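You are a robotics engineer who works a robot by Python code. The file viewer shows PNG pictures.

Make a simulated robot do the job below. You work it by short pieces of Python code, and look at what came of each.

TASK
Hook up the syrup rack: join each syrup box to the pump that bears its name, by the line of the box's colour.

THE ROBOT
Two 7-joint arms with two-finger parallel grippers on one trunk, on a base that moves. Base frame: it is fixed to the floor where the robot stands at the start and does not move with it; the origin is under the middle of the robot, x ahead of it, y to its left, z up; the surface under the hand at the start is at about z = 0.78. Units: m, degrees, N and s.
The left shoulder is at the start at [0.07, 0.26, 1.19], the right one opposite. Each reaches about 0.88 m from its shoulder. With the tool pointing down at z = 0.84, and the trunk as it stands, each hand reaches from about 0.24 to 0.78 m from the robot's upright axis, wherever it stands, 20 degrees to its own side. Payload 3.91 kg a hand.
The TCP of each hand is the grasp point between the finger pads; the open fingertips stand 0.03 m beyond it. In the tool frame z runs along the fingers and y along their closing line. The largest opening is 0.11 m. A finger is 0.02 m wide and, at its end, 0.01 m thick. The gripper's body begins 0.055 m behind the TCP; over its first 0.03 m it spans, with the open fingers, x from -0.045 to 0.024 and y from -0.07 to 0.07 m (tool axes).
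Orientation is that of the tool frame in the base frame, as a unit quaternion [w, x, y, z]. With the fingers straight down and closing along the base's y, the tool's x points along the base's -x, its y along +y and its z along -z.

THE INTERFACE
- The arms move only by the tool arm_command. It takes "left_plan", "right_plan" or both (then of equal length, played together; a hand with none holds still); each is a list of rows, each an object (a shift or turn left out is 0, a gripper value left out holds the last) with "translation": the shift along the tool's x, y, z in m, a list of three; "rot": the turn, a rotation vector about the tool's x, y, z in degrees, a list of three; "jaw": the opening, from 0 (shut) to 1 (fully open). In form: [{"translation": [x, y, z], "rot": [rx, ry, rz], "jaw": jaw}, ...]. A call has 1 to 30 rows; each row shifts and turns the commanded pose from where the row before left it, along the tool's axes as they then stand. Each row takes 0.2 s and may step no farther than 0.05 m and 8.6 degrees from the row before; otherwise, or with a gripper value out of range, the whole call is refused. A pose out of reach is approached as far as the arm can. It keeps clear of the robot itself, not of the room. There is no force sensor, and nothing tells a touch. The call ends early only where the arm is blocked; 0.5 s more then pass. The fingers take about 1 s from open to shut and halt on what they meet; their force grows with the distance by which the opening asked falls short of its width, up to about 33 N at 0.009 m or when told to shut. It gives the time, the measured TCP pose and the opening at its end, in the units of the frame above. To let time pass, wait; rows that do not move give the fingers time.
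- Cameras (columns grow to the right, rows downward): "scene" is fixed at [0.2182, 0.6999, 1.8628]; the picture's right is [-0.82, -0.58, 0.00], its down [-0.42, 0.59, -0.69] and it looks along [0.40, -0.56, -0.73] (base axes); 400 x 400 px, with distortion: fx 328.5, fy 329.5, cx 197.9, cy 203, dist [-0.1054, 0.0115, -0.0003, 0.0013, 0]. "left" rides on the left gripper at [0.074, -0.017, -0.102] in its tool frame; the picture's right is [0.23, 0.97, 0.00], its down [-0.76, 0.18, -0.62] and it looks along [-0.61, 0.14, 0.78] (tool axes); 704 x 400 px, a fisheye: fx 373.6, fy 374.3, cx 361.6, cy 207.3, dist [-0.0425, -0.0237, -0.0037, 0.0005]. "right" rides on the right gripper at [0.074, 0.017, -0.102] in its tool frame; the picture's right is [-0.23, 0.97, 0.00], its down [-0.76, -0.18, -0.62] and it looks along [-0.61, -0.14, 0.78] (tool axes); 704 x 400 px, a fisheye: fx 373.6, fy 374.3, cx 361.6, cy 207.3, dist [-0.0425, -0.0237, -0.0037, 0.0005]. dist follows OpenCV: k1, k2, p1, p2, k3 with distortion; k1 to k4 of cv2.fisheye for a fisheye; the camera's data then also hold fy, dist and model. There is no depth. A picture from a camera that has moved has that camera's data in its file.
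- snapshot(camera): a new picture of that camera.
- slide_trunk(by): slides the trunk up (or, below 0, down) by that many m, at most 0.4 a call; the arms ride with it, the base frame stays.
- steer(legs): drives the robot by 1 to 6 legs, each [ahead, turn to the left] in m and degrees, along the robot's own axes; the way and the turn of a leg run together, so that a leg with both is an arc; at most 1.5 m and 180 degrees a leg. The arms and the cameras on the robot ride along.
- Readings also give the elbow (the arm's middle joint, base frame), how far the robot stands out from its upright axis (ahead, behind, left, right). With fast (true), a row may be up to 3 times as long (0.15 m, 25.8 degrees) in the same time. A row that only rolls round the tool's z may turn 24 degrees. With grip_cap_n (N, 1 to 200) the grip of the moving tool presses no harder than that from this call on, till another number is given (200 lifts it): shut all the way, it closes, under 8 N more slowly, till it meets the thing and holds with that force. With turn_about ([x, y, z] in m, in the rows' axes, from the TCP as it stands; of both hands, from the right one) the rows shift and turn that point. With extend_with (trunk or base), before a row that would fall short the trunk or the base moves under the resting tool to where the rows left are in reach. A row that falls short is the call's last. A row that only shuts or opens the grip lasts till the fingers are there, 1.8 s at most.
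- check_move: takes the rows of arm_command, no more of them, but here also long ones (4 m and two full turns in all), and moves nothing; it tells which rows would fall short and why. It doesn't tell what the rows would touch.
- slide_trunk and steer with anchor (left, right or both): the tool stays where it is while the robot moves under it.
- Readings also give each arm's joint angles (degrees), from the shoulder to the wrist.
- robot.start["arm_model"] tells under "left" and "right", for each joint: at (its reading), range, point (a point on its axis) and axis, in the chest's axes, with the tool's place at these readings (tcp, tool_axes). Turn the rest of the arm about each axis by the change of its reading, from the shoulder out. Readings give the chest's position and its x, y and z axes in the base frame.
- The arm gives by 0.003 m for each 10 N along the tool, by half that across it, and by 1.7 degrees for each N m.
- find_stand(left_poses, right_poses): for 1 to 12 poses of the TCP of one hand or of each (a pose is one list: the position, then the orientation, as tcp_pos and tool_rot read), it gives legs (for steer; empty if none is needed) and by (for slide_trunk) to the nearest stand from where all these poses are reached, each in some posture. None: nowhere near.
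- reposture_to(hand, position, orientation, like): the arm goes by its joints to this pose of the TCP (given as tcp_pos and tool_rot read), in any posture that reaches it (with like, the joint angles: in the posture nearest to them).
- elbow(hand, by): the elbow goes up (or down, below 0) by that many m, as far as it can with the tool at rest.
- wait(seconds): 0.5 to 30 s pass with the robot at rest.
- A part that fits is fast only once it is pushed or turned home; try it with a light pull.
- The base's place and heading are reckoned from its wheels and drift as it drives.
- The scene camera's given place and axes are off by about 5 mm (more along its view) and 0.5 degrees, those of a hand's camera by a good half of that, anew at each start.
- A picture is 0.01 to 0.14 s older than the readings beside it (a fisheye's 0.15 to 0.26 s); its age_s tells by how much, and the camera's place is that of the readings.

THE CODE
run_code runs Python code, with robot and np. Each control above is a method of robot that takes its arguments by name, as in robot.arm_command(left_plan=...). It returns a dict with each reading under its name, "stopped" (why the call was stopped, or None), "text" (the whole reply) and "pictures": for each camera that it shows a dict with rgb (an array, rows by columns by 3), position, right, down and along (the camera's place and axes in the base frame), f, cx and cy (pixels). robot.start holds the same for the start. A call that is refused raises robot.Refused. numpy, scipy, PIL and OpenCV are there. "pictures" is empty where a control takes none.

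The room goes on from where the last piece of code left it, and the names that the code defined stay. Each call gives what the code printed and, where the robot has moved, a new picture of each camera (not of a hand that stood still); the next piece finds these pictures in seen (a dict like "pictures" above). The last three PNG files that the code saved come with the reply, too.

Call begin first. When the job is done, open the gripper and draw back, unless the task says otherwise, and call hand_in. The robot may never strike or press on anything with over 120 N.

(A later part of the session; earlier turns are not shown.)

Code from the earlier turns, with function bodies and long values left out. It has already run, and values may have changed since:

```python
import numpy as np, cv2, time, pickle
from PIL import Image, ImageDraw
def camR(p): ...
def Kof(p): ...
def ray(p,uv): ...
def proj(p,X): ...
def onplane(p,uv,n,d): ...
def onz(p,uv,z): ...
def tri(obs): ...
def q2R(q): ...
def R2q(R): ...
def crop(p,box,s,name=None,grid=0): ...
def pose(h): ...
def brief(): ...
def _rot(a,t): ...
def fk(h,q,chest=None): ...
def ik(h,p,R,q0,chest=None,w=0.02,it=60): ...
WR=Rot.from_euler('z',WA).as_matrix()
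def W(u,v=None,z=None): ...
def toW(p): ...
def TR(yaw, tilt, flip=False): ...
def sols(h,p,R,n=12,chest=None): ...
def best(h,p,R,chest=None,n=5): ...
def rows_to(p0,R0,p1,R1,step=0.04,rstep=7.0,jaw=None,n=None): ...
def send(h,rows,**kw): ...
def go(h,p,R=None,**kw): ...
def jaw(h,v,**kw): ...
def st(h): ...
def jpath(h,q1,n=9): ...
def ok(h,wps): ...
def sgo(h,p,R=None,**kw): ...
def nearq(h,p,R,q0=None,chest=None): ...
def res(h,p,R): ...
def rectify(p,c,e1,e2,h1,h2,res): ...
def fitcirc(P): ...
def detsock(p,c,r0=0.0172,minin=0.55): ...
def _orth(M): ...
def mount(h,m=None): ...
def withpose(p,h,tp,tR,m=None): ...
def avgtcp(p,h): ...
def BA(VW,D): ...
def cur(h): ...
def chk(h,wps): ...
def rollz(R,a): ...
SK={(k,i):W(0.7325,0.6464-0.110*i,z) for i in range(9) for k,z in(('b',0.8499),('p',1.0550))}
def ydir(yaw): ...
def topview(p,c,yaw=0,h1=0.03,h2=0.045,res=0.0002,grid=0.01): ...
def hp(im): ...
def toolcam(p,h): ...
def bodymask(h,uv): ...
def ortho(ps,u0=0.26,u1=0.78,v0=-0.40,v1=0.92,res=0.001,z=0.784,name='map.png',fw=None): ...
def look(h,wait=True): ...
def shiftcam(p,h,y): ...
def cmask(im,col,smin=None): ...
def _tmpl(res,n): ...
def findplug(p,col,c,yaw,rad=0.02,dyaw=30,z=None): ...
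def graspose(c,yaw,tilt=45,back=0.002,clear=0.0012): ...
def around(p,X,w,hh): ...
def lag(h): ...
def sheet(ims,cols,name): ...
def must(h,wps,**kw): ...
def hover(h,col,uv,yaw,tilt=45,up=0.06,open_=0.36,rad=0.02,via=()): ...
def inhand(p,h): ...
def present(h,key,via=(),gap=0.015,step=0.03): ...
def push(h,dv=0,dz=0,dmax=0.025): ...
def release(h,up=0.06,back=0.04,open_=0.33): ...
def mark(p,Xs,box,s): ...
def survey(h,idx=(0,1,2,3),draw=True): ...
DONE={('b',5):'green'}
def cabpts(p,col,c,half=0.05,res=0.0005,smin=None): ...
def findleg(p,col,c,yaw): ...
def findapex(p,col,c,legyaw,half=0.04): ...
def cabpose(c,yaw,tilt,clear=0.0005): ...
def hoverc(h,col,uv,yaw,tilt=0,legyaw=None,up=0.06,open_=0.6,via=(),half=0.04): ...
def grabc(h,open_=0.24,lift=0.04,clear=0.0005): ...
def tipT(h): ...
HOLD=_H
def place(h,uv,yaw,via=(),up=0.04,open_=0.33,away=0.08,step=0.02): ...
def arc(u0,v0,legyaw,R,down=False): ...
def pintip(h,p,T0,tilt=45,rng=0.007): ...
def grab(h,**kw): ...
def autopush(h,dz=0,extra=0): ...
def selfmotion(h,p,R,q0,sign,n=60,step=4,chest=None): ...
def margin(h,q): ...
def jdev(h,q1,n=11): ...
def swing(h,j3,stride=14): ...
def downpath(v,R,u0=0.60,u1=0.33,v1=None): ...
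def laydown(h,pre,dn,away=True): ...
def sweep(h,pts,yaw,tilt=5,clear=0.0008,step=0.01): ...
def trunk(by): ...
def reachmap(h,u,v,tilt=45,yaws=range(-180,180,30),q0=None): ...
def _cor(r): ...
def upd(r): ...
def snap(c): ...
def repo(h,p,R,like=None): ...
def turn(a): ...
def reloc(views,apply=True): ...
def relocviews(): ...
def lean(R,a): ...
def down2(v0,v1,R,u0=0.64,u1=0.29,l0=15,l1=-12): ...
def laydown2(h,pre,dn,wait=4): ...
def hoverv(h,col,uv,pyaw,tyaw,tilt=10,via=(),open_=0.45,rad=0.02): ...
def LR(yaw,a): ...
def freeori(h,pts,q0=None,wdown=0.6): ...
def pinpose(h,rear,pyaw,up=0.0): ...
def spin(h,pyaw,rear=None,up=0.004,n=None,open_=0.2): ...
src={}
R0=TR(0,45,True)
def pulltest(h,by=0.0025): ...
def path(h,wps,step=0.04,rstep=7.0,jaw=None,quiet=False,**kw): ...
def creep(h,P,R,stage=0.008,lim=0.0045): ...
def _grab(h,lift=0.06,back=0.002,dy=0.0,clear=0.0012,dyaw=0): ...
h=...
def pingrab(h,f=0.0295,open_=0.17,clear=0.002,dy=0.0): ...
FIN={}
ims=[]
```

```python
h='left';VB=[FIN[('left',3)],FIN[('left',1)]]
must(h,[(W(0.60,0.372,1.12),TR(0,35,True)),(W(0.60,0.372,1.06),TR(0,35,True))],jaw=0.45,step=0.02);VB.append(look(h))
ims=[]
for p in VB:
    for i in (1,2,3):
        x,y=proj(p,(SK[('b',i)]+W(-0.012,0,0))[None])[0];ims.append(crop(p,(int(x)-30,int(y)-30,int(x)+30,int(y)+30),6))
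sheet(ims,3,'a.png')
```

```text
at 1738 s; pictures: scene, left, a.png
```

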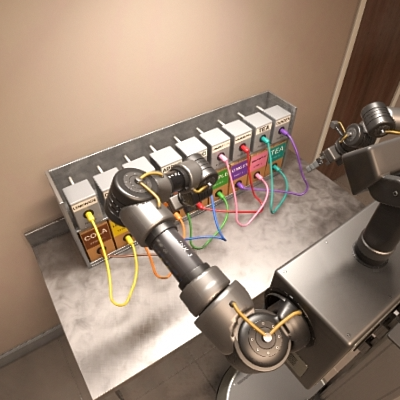

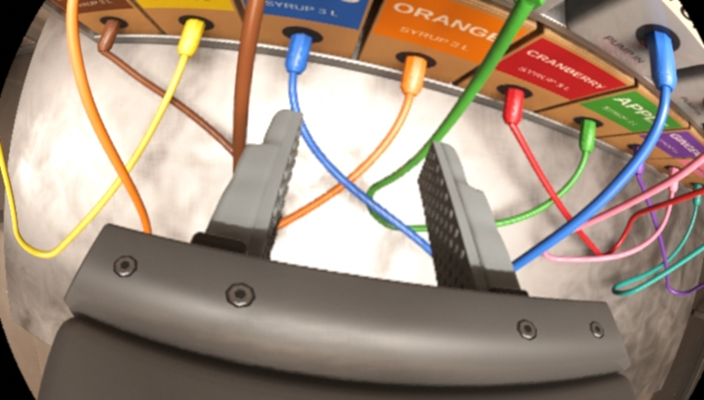

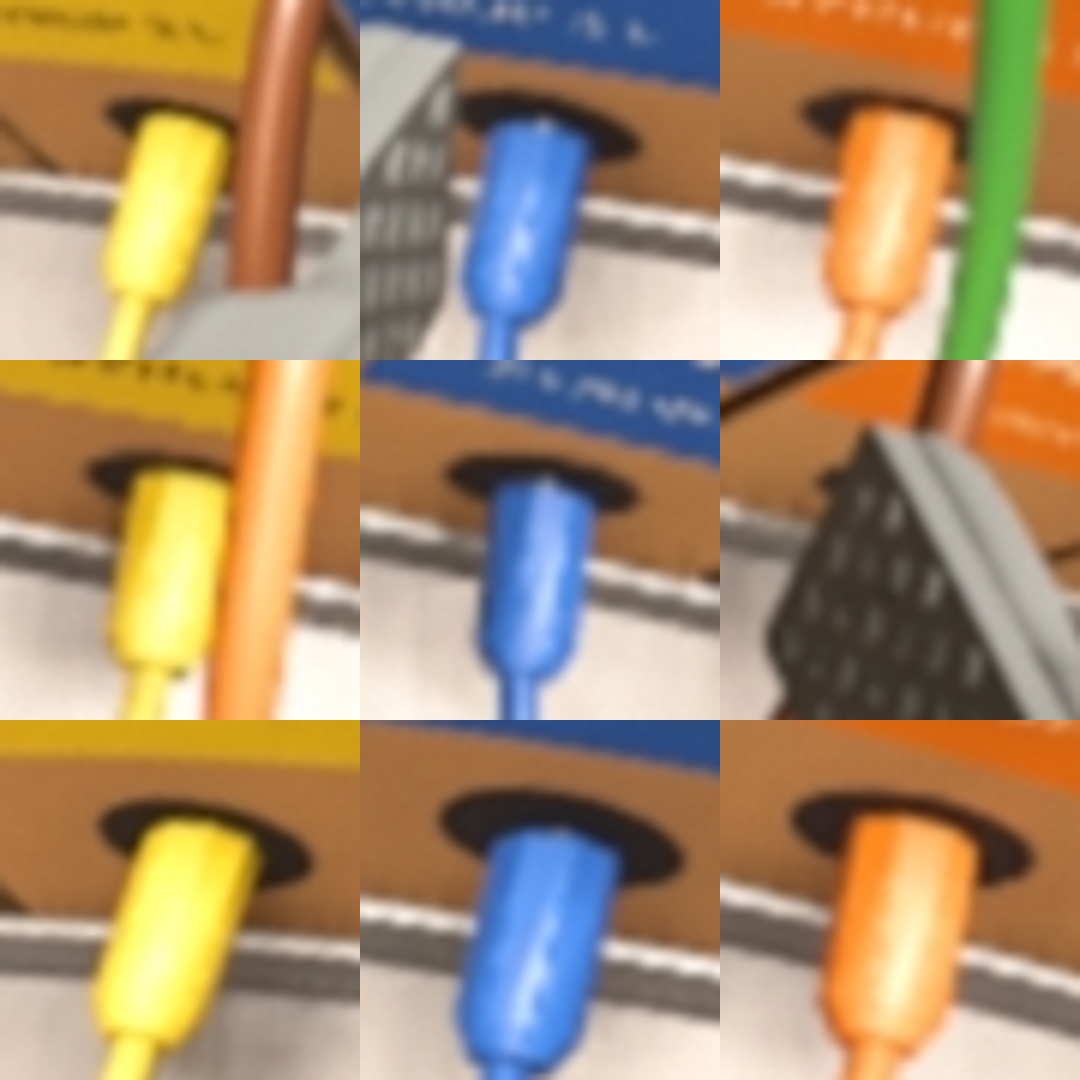

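```python
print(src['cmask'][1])
VS=[FIN[('left',i)] for i in range(4)]+[VB[2],FIN[('right',4)],FIN[('right',5)]]
from scipy import ndimage
def carve(col,zs,ur=(0.46,0.71),vr=(0.2,0.62)):
    Ms=[]
    for p in VS:
        m=cmask(p['rgb'],col).astype(np.float32);Ms.append(cv2.GaussianBlur(m,(0,0),1.5))
    U,Vv=np.meshgrid(np.arange(*ur,0.002),np.arange(*vr,0.002),indexing='ij')
    for z in zs:
        P=np.c_[U.ravel(),Vv.ravel(),np.full(U.size,z)]@WR.T;s=np.zeros(U.size)
        for p,m in zip(VS,Ms):
            uv=proj(p,P);s+=ndimage.map_coordinates(m,[uv[:,1],uv[:,0]],order=1,cval=0)
        s=s.reshape(U.shape);out=[]
        for k in range(2):
            i,j=np.unravel_index(s.argmax(),s.shape);out.append((round(float(U[i,j]),3),round(float(Vv[i,j]),3),round(float(s[i,j]),1)));s[max(0,i-12):i+12,max(0,j-12):j+12]=0
        print(col,round(z,3),out)
for col in ('green','orange','blue'): carve(col,[1.03,1.0,0.97,0.94,0.91,0.88,0.85,0.82])
sheet([Image.fromarray(VS[i]['rgb']) for i in (1,2,3,5)],2,'a.png')
```

```text
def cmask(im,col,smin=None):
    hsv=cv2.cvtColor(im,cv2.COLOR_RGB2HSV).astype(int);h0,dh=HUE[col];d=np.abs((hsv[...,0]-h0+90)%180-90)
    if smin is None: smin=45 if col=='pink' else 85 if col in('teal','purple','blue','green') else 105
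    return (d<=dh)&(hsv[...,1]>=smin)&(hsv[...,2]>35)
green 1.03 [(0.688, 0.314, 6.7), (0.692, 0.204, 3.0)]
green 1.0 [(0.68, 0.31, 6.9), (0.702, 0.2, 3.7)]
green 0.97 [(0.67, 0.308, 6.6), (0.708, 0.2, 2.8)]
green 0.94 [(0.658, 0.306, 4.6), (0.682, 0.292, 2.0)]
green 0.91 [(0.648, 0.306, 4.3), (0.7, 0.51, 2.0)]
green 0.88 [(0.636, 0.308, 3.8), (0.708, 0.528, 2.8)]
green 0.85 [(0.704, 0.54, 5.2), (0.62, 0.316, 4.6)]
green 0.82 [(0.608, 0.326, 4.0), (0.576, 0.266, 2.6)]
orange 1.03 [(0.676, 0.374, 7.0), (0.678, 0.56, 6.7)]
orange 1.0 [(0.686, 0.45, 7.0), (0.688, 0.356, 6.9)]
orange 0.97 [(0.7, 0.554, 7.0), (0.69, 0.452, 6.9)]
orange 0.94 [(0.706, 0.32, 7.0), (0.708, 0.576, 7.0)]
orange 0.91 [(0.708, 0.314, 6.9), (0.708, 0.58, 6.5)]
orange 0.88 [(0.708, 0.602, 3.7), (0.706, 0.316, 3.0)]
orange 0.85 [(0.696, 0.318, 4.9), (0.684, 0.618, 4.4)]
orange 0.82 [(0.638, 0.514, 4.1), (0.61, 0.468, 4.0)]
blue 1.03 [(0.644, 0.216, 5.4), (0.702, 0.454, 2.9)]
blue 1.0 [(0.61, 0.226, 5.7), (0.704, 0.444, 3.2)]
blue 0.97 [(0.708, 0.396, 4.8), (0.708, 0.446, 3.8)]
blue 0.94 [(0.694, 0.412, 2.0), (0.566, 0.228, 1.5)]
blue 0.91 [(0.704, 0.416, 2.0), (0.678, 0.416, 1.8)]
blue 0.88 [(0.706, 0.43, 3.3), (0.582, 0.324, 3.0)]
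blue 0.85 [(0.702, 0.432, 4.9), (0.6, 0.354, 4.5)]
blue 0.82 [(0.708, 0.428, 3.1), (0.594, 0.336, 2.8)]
at 1738 s; pictures: a.png
```

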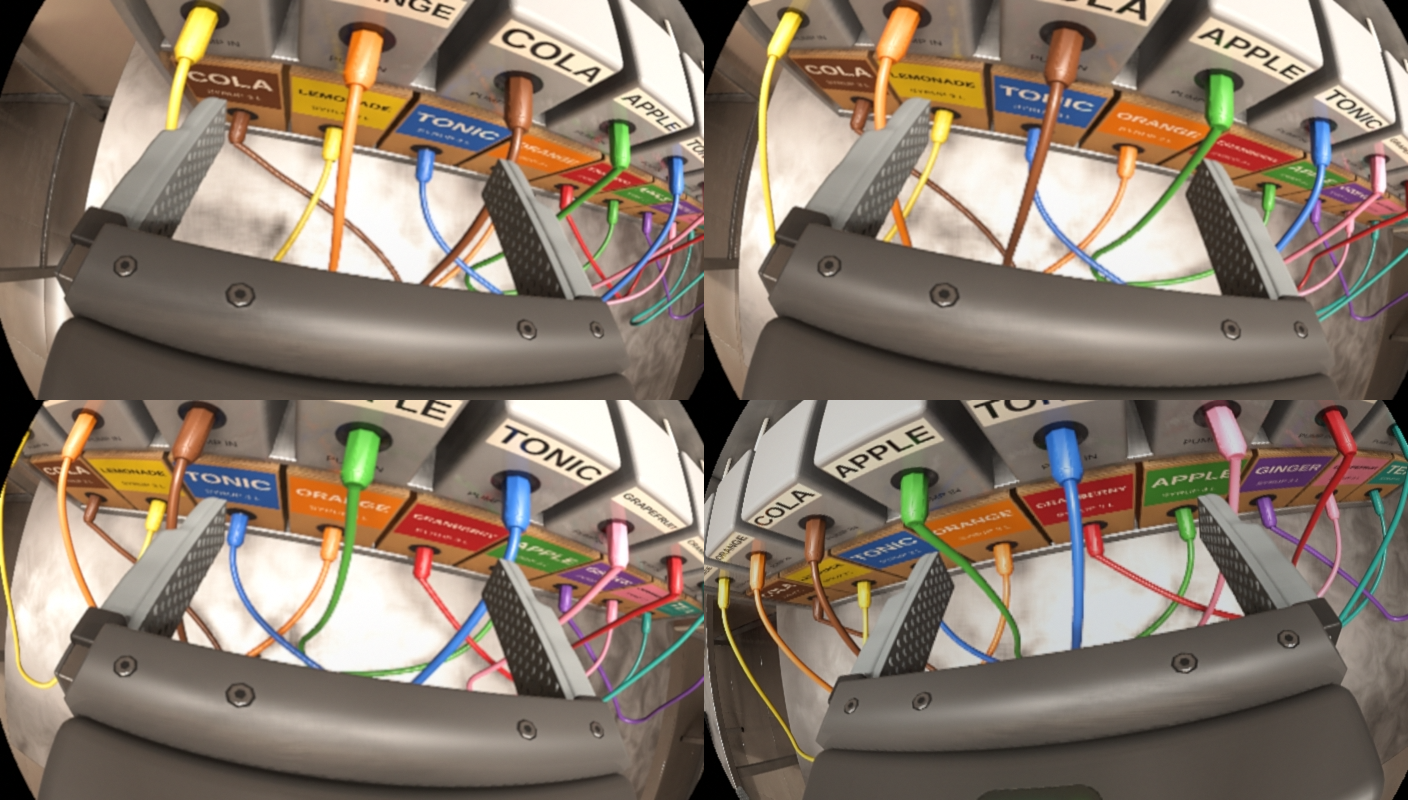

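```python
def poly3(pA,ptsA,pB,polyB):
    B=np.array(polyB,float);t=np.linspace(0,len(B)-1,200);Bd=np.c_[np.interp(t,range(len(B)),B[:,0]),np.interp(t,range(len(B)),B[:,1])]
    for a in ptsA:
        r=[tri([(pA,a),(pB,tuple(b))]) for b in Bd];e=[np.abs(x[1]).sum() for x in r];k=int(np.argmin(e));print(a,toW(r[k][0]).round(3),round(e[k],1))
poly3(VS[2],[(357,100),(348,135),(336,175),(324,215),(310,255)],VS[1],[(520,125),(514,160),(489,208),(472,238),(450,262),(422,283)])
poly3(VS[2],[(357,100),(348,135),(336,175),(324,215),(310,255)],VS[5],[(110,160),(112,180),(122,207),(138,230),(160,248)])
st('left')
```

```text
(357, 100) [0.689 0.425 1.05 ] 0.2
(348, 135) [0.669 0.425 1.04 ] 0.2
(336, 175) [0.646 0.427 1.021] 0.2
(324, 215) [0.621 0.429 0.997] 0.2
(310, 255) [0.59  0.432 0.937] 0.2
(357, 100) [0.687 0.425 1.055] 0.0
(348, 135) [0.667 0.426 1.045] 0.3
(336, 175) [0.646 0.427 1.024] 0.2
(324, 215) [0.624 0.428 0.988] 4.6
(310, 255) [0.608 0.431 0.988] 47.5
left W [0.5988 0.3728 1.0594] zdir [ 0.5801  0.0021 -0.8146] w 0.0492 q [106.3, 11.5, -112.2, 100.7, -66.9, -23.2, -2.8] elb [0.41 0.59 1.37] chest 1.2714
at 1738 s; pictures: none, as the robot has not moved
```

```python
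h='left'
must(h,[(W(0.55,0.348,1.03),R0)],jaw=0.15,step=0.02)
must(h,[(W(0.57,0.348,0.985),R0),(W(0.655,0.348,0.90),R0)],step=0.012);print(lag(h))
must(h,[(W(0.655,0.426,0.90),R0)],step=0.01,jaw=0.36);print(lag(h))
p=look(h);crop(look('scene'),(70,150,270,330),4,'a.png')
```

```text
[-0.5 -0.6 -0.1]
[-1.   0.7 -1.2]
at 1746 s; pictures: scene, left, a.png
```

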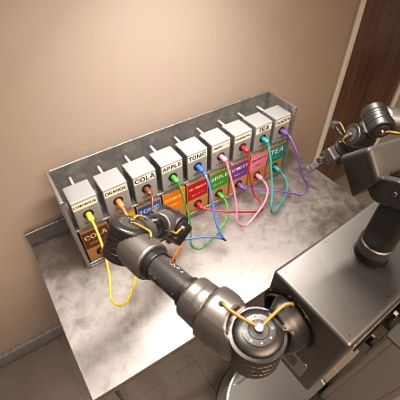

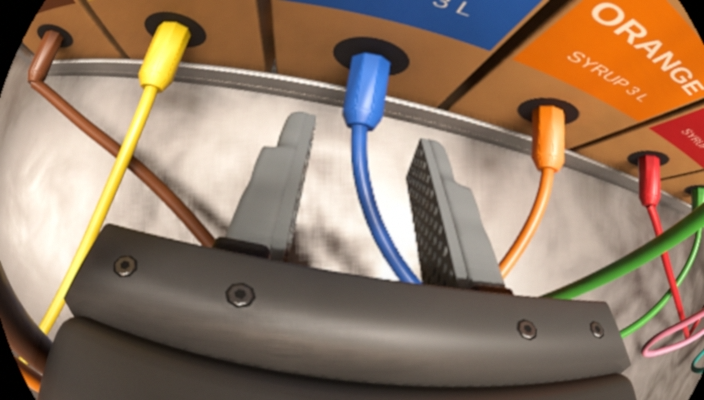

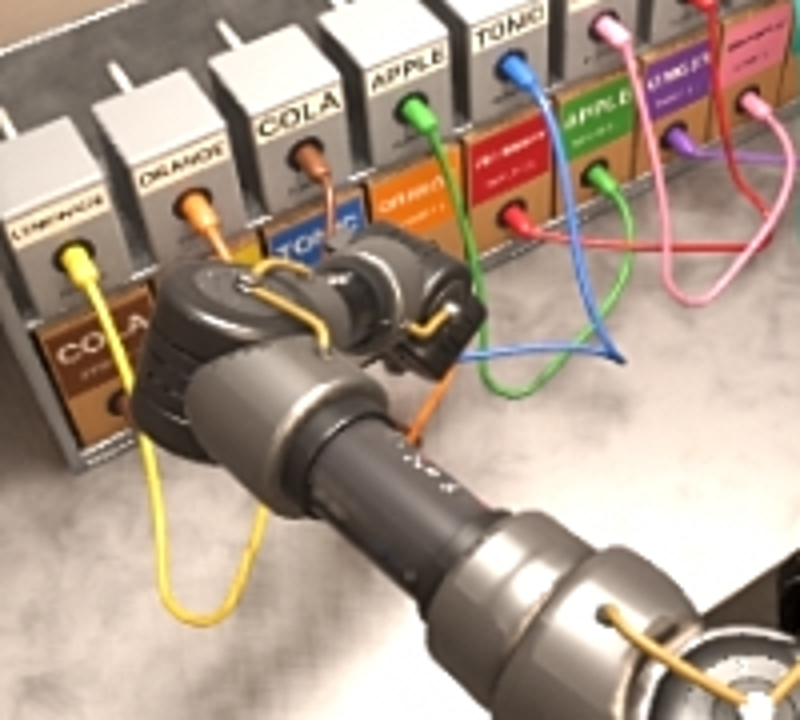

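```python
T=np.array([0.0217,0.0001,0.0495]);s=SK[('b',2)]
d=detsock(p,s,minin=0.3);print(None if d is None else toW(d['X']-s)*1000)
Pin=s-R0@T;Pg=Pin+W(0.0140,0,0.0)
print(toW(Pg),ok(h,[(Pg,R0),(Pg+W(0.012,0,0),R0)]))
creep(h,Pg+W(-0.012,0,0.012),R0);print(lag(h))
creep(h,Pg,R0,stage=0.005);print(lag(h))
p=look(h);tw=p['tcp'][0]+p['tcp'][1]@T
c,yw,sc=findplug(p,'blue',s+W(-0.017,0,0),0,rad=0.008,dyaw=5);print('plug',toW(c-s)*1000,yw,sc,'in tool',p['tcp'][1].T@(c-p['tcp'][0]))
crop(p,(280,40,460,240),4,'a.png')
```

```text
[ 0.      0.6066 -1.0653]
[0.6962 0.4265 0.8696] True
[-0.4 -0.8  1.2]
[-0.6 -0.6  1.8]
plug [-16.5      0.9997  -0.    ] 0.9693134280881568 0.8525861237635273 in tool [-0.0002 -0.001   0.0292]
at 1752 s; pictures: scene, left, a.png
```

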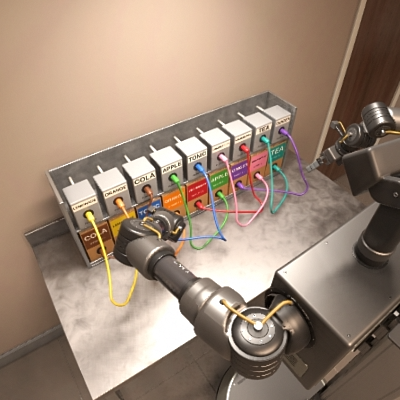

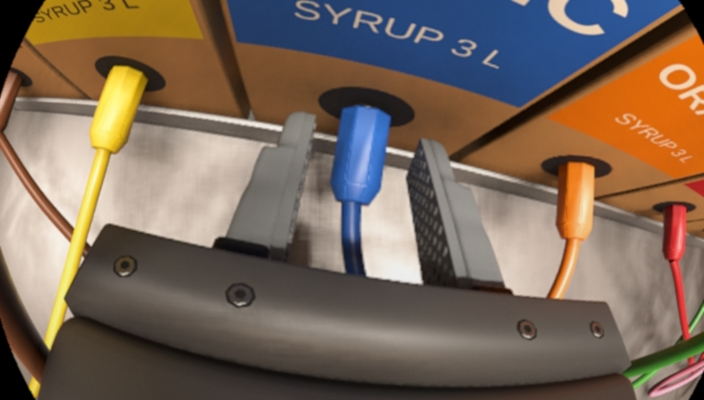

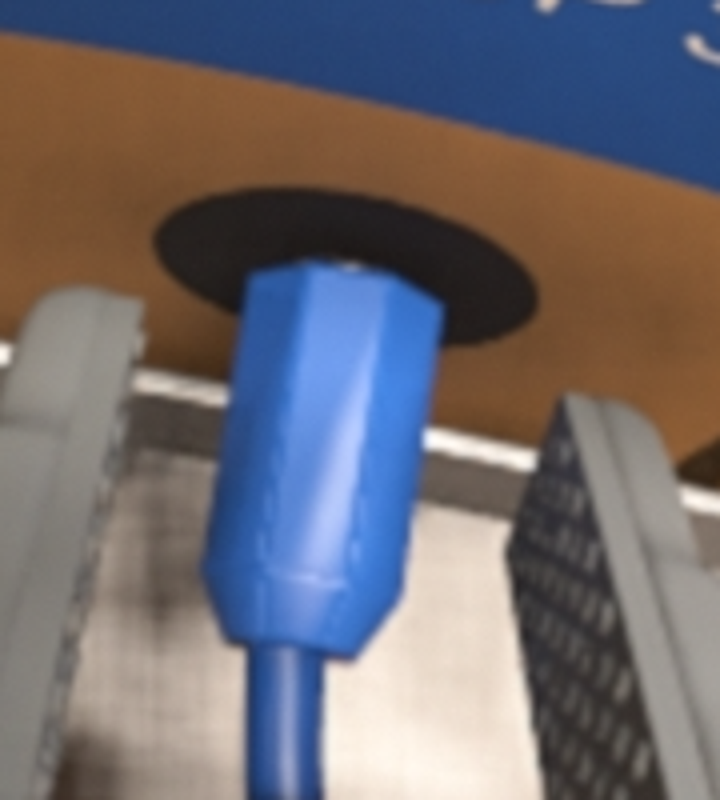

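```python
Pg2=Pg+W(0.0,0.0014,-0.001)
go(h,Pg2,R0,step=0.003,quiet=True);l0=lag(h)
jaw(h,0.2);jaw(h,0);p=look(h);ims=[inhand(p,h)];a0=toW(pose(h)[0])[0];print('lag before/after closing',l0,lag(h),'w',p['w'])
go(h,Pg2+W(0.0045,0,0),R0,step=0.002,quiet=True);print(lag(h),'moved',round((toW(pose(h)[0])[0]-a0)*1e3,1))
go(h,Pg2+W(0.0085,0,0),R0,step=0.002,quiet=True);p=look(h);ims.append(inhand(p,h));print(lag(h),'moved',round((toW(pose(h)[0])[0]-a0)*1e3,1))
a1=toW(pose(h)[0])[0];dd=a1-toW(Pg2)[0]
go(h,Pg2+W(dd-0.0025,0,0),R0,step=0.003,quiet=True);p=look(h);ims.append(inhand(p,h));print('pull',lag(h),'moved',round((toW(pose(h)[0])[0]-a0)*1e3,1))
go(h,Pg2+W(dd+0.0003,0,0),R0,step=0.003,quiet=True);print(lag(h))
sheet([m.resize((int(m.width*1.4),int(m.height*1.4)),Image.BICUBIC) for m in ims],3,'push.png')
```

```text
lag before/after closing [-1.4 -0.2  3. ] [-1.5  0.2  2.7] w 0.0186
[-5.9  0.2  2.8] moved 0.1
[-8.2 -0.6  3.1] moved 1.7
pull [ 2.3 -1.3  2. ] moved 1.6
[-0.4 -1.1  2.2]
at 1759 s; pictures: scene, left, push.png
```

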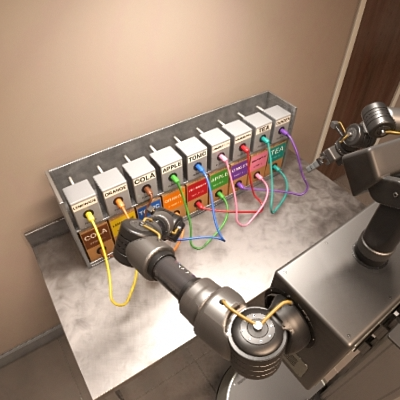

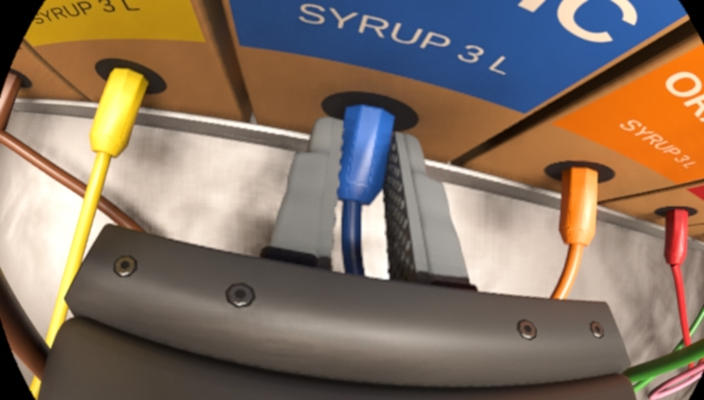

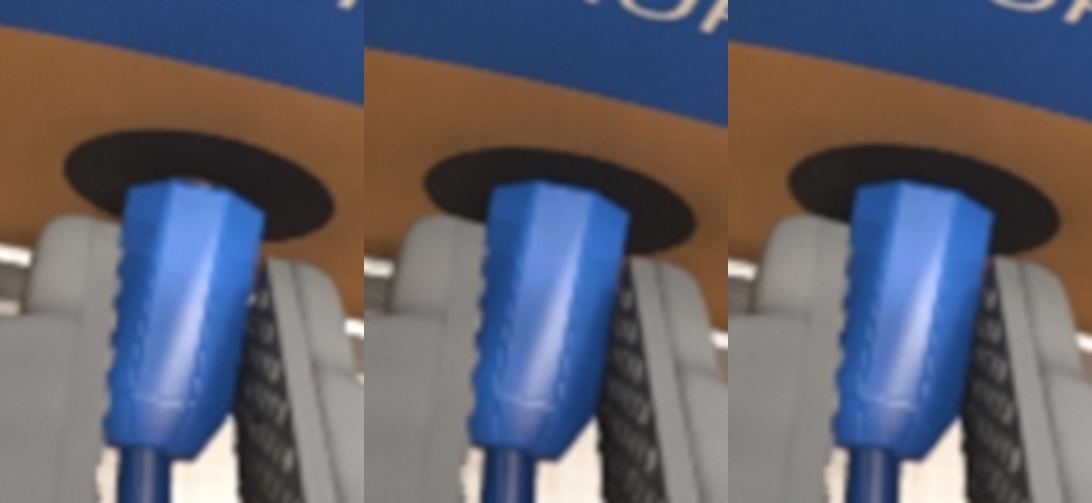

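```python
Pm=pose(h)[0];print(toW(Pm-Pin)*1000)
Pc=Pm+W(0,0,0.0005)
go(h,Pc,R0,step=0.003,quiet=True);p=look(h);ims=[inhand(p,h)];print(lag(h),toW(pose(h)[0]-Pin)*1000)
go(h,Pc+W(0.0075,0,0),R0,step=0.002,quiet=True);p=look(h);ims.append(inhand(p,h));print(lag(h),toW(pose(h)[0]-Pin)*1000)
dd=toW(pose(h)[0]-Pc)[0]
go(h,Pc+W(dd-0.0025,0,0),R0,step=0.003,quiet=True);p=look(h);ims.append(inhand(p,h));print('pull',lag(h),toW(pose(h)[0]-Pin)*1000)
go(h,Pc+W(dd+0.0003,0,0),R0,step=0.003,quiet=True);print(lag(h))
sheet([m.resize((int(m.width*1.4),int(m.height*1.4)),Image.BICUBIC) for m in ims],3,'push.png')
```

```text
[14.1491  0.2665  1.2424]
[ 0.  -0.1 -0.2] [14.187   0.1739  1.5424]
[-5.4 -0.3  0.5] [16.2316 -0.0698  2.2424]
pull [ 2.2 -0.4  0.2] [15.954  -0.1834  1.9424]
[-0.5 -0.3  0.3]
at 1764 s; pictures: scene, push.png
```

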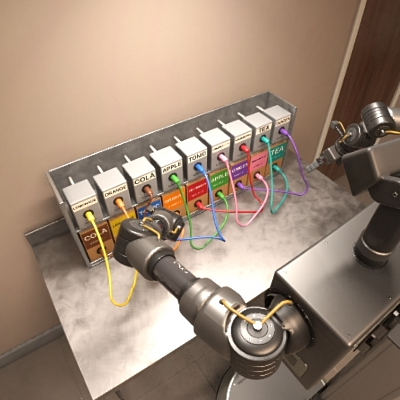

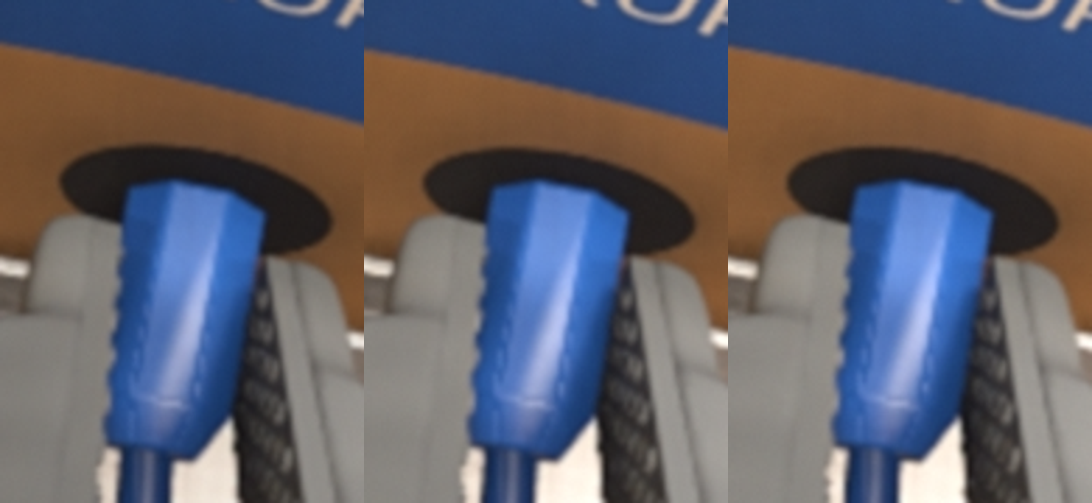

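```python
jaw(h,0.36);p=look(h);a=crop(p,(280,40,460,240),2)
must(h,[(Pg+W(-0.012,0,0.012),R0),(W(0.655,0.426,0.90),R0)],step=0.008);p=look(h);print(lag(h))
ims=[topview(p,SK[('b',i)]+W(-0.018,0,0),0,0.025,0.04,0.0002) for i in (1,2,3)]
for i,col in ((1,'yellow'),(2,'blue'),(3,'orange')):
    s=SK[('b',i)];c,yw,sc=findplug(p,col,s+W(-0.017,0,0),0,rad=0.008,dyaw=5);d=detsock(p,s,minin=0.3);print(col,(toW(c-s)*1000).round(1),round(sc,2),None if d is None else (toW(d['X']-s)*1000).round(1))
sheet(ims,3,'a.png')
```

```text
[-0.2  1.7  1. ]
yellow [-10.5   3.4   0. ] 0.58 [ 0.   0.  -0.3]
blue [-11.8  -0.    0. ] 0.78 [-0.   0.2 -0.2]
orange [-19.5   4.8   0. ] 0.57 [-0.   0.2 -0.4]
at 1768 s; pictures: scene, left, a.png
```

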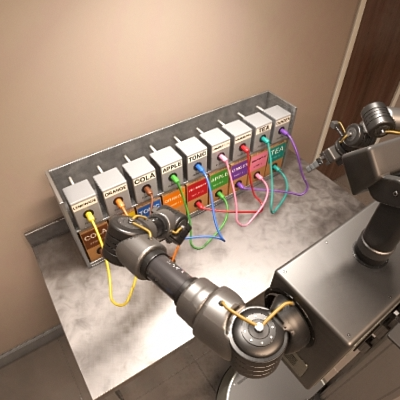

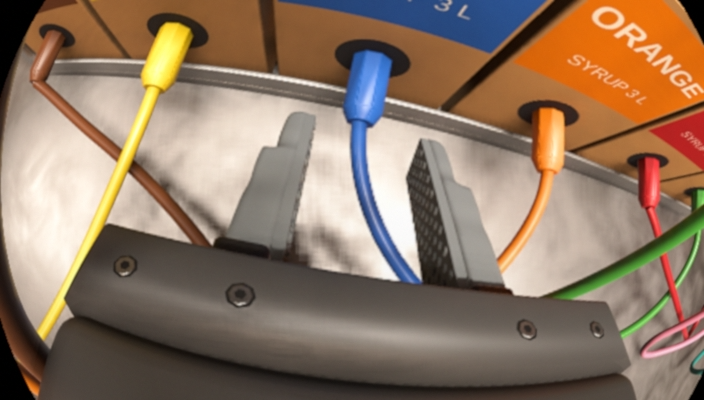

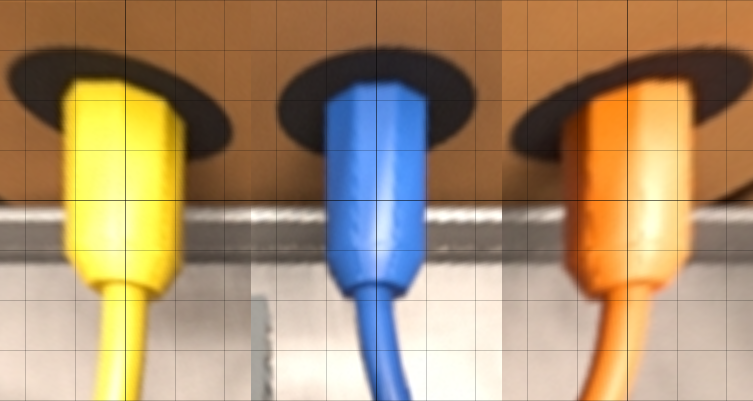

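```python
must(h,[(W(0.655,0.35,0.905),R0)],step=0.01,jaw=0.15)
must(h,[(W(0.57,0.35,0.99),R0),(W(0.55,0.35,1.08),R0),(W(0.58,0.37,1.14),R0)],step=0.015)
F2={}
for i,v in ((3,0.262),(2,0.372),(1,0.482),(0,0.592),(-1,0.70)):
    must(h,[(W(0.62,max(v,0.27),1.14),R0)],jaw=1.0,step=0.03);F2[i]=look(h)
must(h,[(W(0.52,0.68,1.14),TR(0,40,True)),(W(0.40,0.72,1.14),TR(0,30,True))],step=0.04)
must('right',[(W(0.55,0.10,1.14),TR(0,40,True))],step=0.04)
for i,v in ((4,0.152),(5,0.042),(6,-0.068),(7,-0.178)):
    must('right',[(W(0.62,v,1.14),R0)],jaw=1.0,step=0.03);F2[i]=look('right')
must('right',[(W(0.52,-0.20,1.14),TR(0,40,True)),(W(0.40,-0.24,1.14),TR(0,30,True))],step=0.04)
ims=[]
for row in 'pb':
    for i,k in enumerate((0,1,2,3,4,5,6,7,7)):
        ims.append(topview(F2[k],SK[(row,i)]+W(-0.018,0,0),0,0.022,0.04,0.00025))
sheet(ims,9,'a.png')
ims=[]
for row in 'pb':
    for i,k in enumerate((-1,0,1,2,3,4,5,6,7)):
        ims.append(topview(F2[k],SK[(row,i)]+W(-0.018,0,0),0,0.022,0.04,0.00025))
sheet(ims,9,'b.png')
```

```text
CHK right hand would fall short: row 6 (row 6: joint 5 at its end (1 is at the shoulder); short by 0.019 m and 1.0 degrees; another posture of the arm reaches the last pose; with extend_with the robot looks for a place from which the 
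Traceback (most recent call last):
  File "code219", line 10, in <module>
    must('right',[(W(0.52,-0.20,1.14),TR(0,40,True)),(W(0.40,-0.24,1.14),TR(0,30,True))],step=0.04)
    ~~~~^^^^^^^^^^^^^^^^^^^^^^^^^^^^^^^^^^^^^^^^^^^^^^^^^^^^^^^^^^^^^^^^^^^^^^^^^^^^^^^^^^^^^^^^^^^
RuntimeError: out of reach
at 1798 s; pictures: scene, right, left
```

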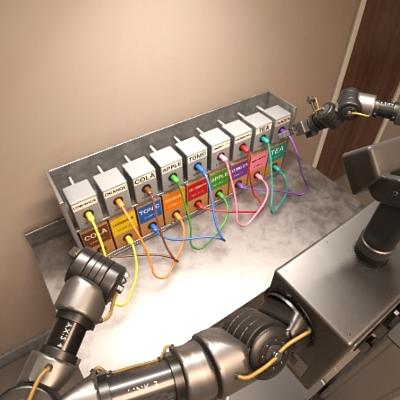

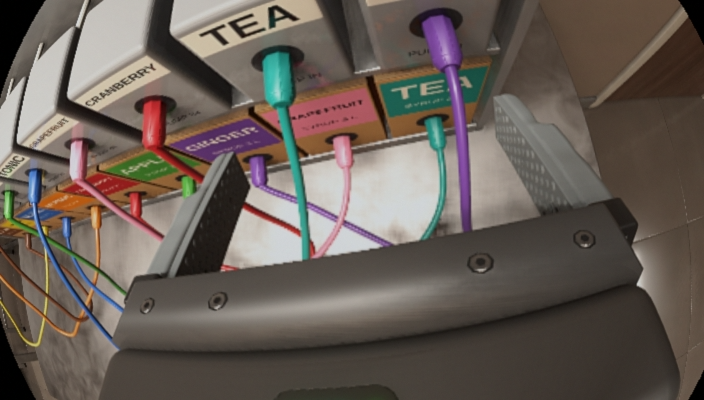

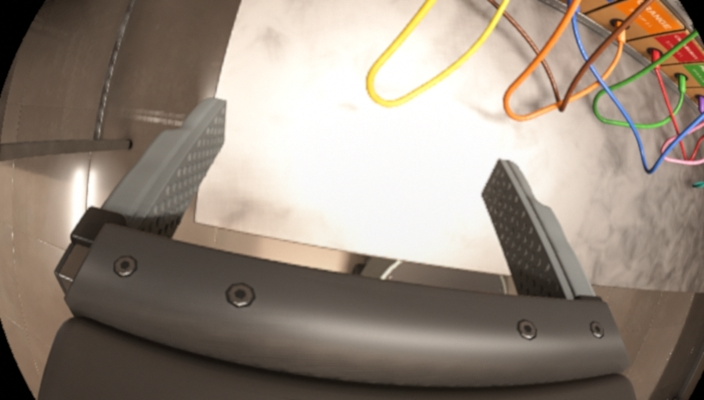

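```python
for w in ([(W(0.52,-0.25,1.13),TR(0,42,True)),(W(0.44,-0.32,1.10),TR(0,38,True))],[(W(0.50,-0.25,1.12),R0)]):
    if ok('right',w): must('right',w,step=0.03);break
ims=[]
for row in 'pb':
    for i,k in enumerate((0,1,2,3,4,5,6,7,7)):
        ims.append(topview(F2[k],SK[(row,i)]+W(-0.018,0,0),0,0.022,0.04,0.00025))
sheet(ims,9,'a.png')
ims=[]
for row in 'pb':
    for i,k in enumerate((-1,0,1,2,3,4,5,6,7)):
        ims.append(topview(F2[k],SK[(row,i)]+W(-0.018,0,0),0,0.022,0.04,0.00025))
sheet(ims,9,'b.png')
crop(look('scene'),(50,80,340,330),4,'c.png');st('left');st('right')
```

```text
left W [0.3996 0.7206 1.1375] zdir [ 0.5041 -0.0011 -0.8637] w 0.1097 q [140.9, 78.5, -120.9, 138.1, -79.2, -4.9, -32.9] elb [0.12 0.9  1.33] chest 1.2688
right W [ 0.4375 -0.3221  1.0983] zdir [ 0.6184  0.0005 -0.7859] w 0.1101 q [130.0, 98.7, -113.4, 112.4, -70.1, -9.0, -76.9] elb [ 0.05 -0.37  1.24] chest 1.2688
at 1801 s; pictures: scene, right, a.png, b.png, c.png
```

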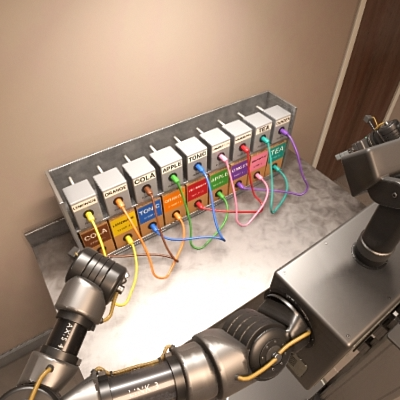

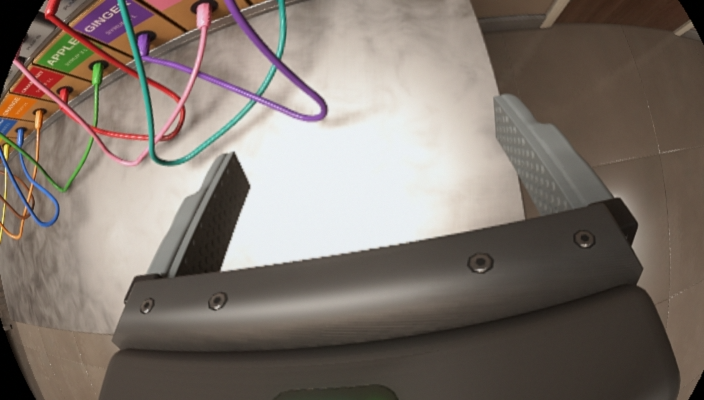

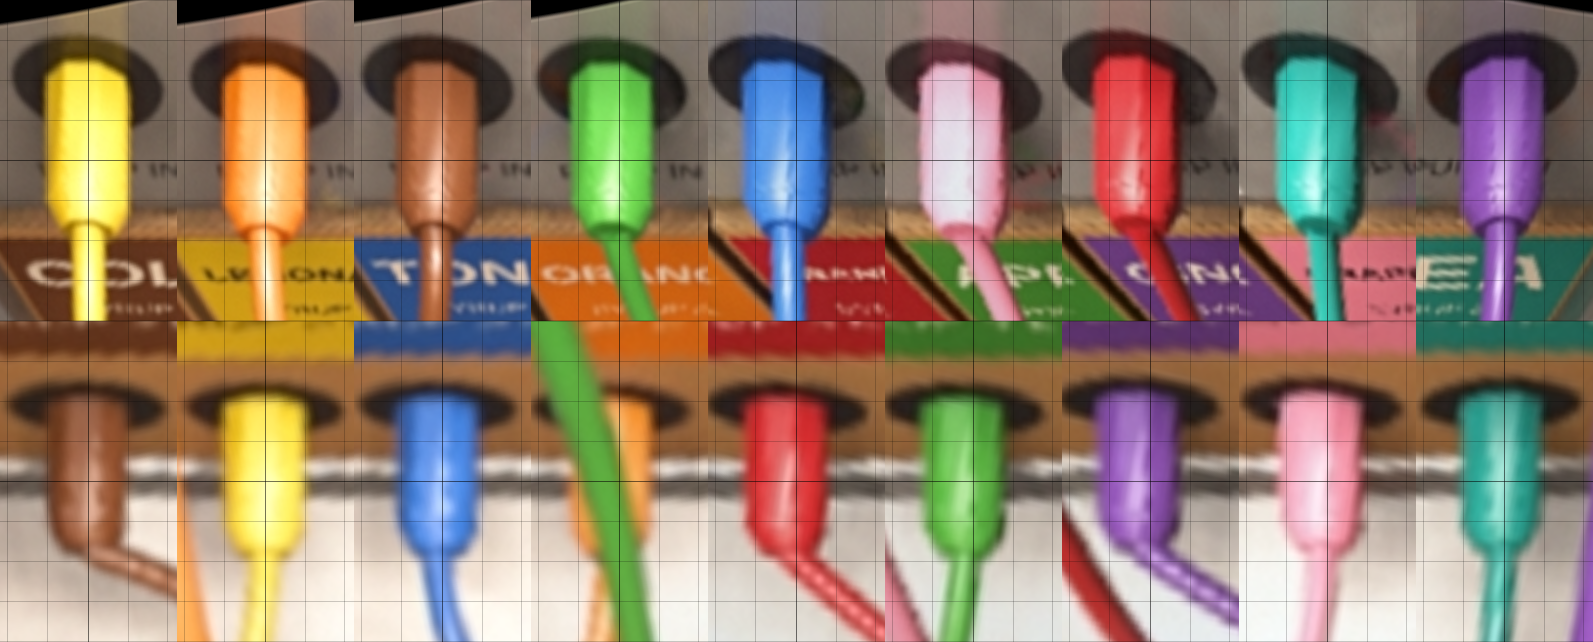

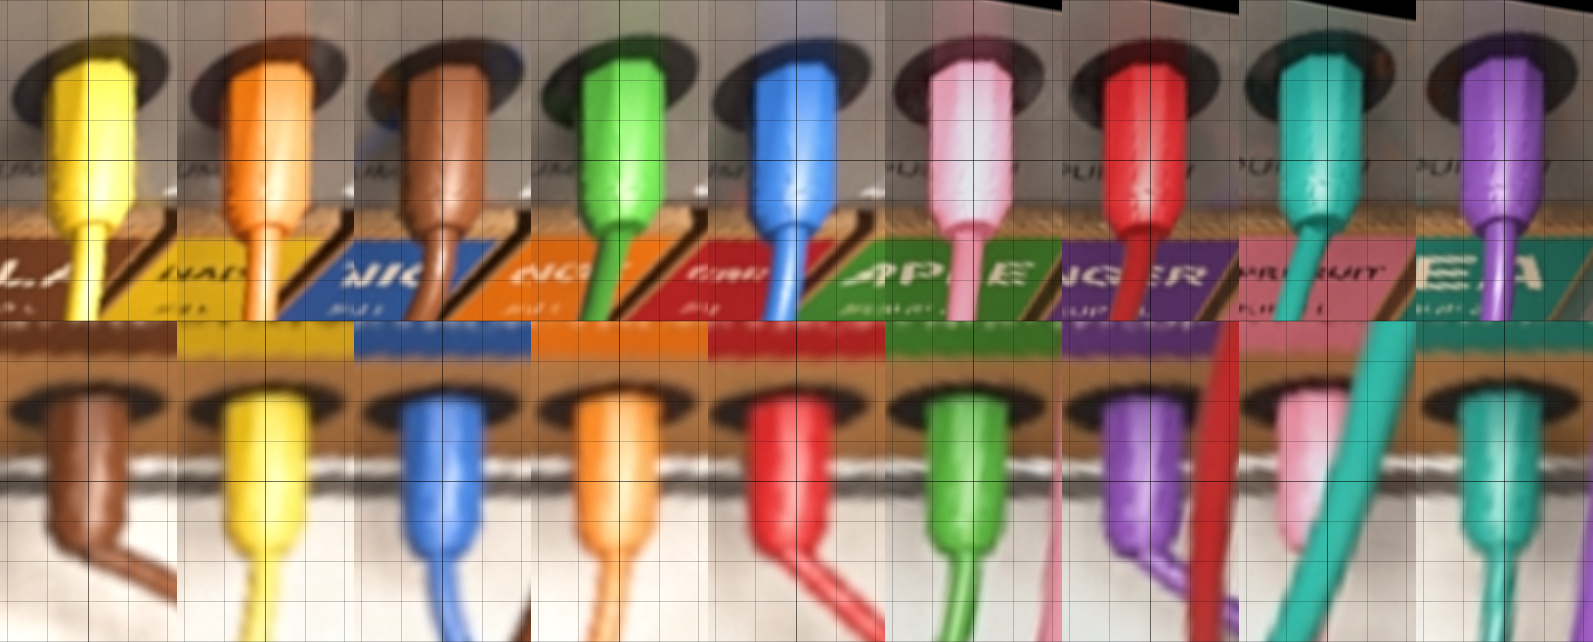

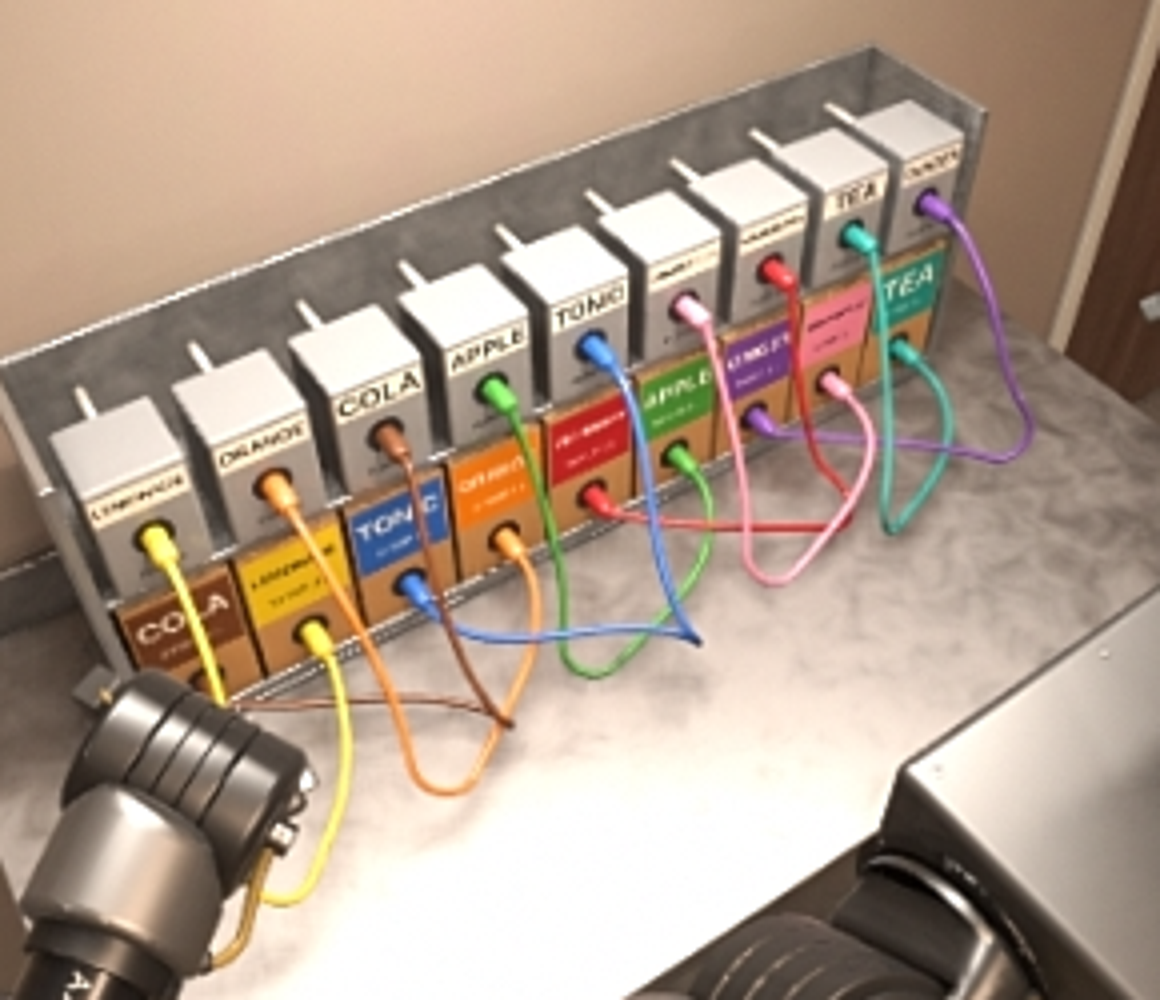

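Request:
hand_in()

```text
Handed in.
```

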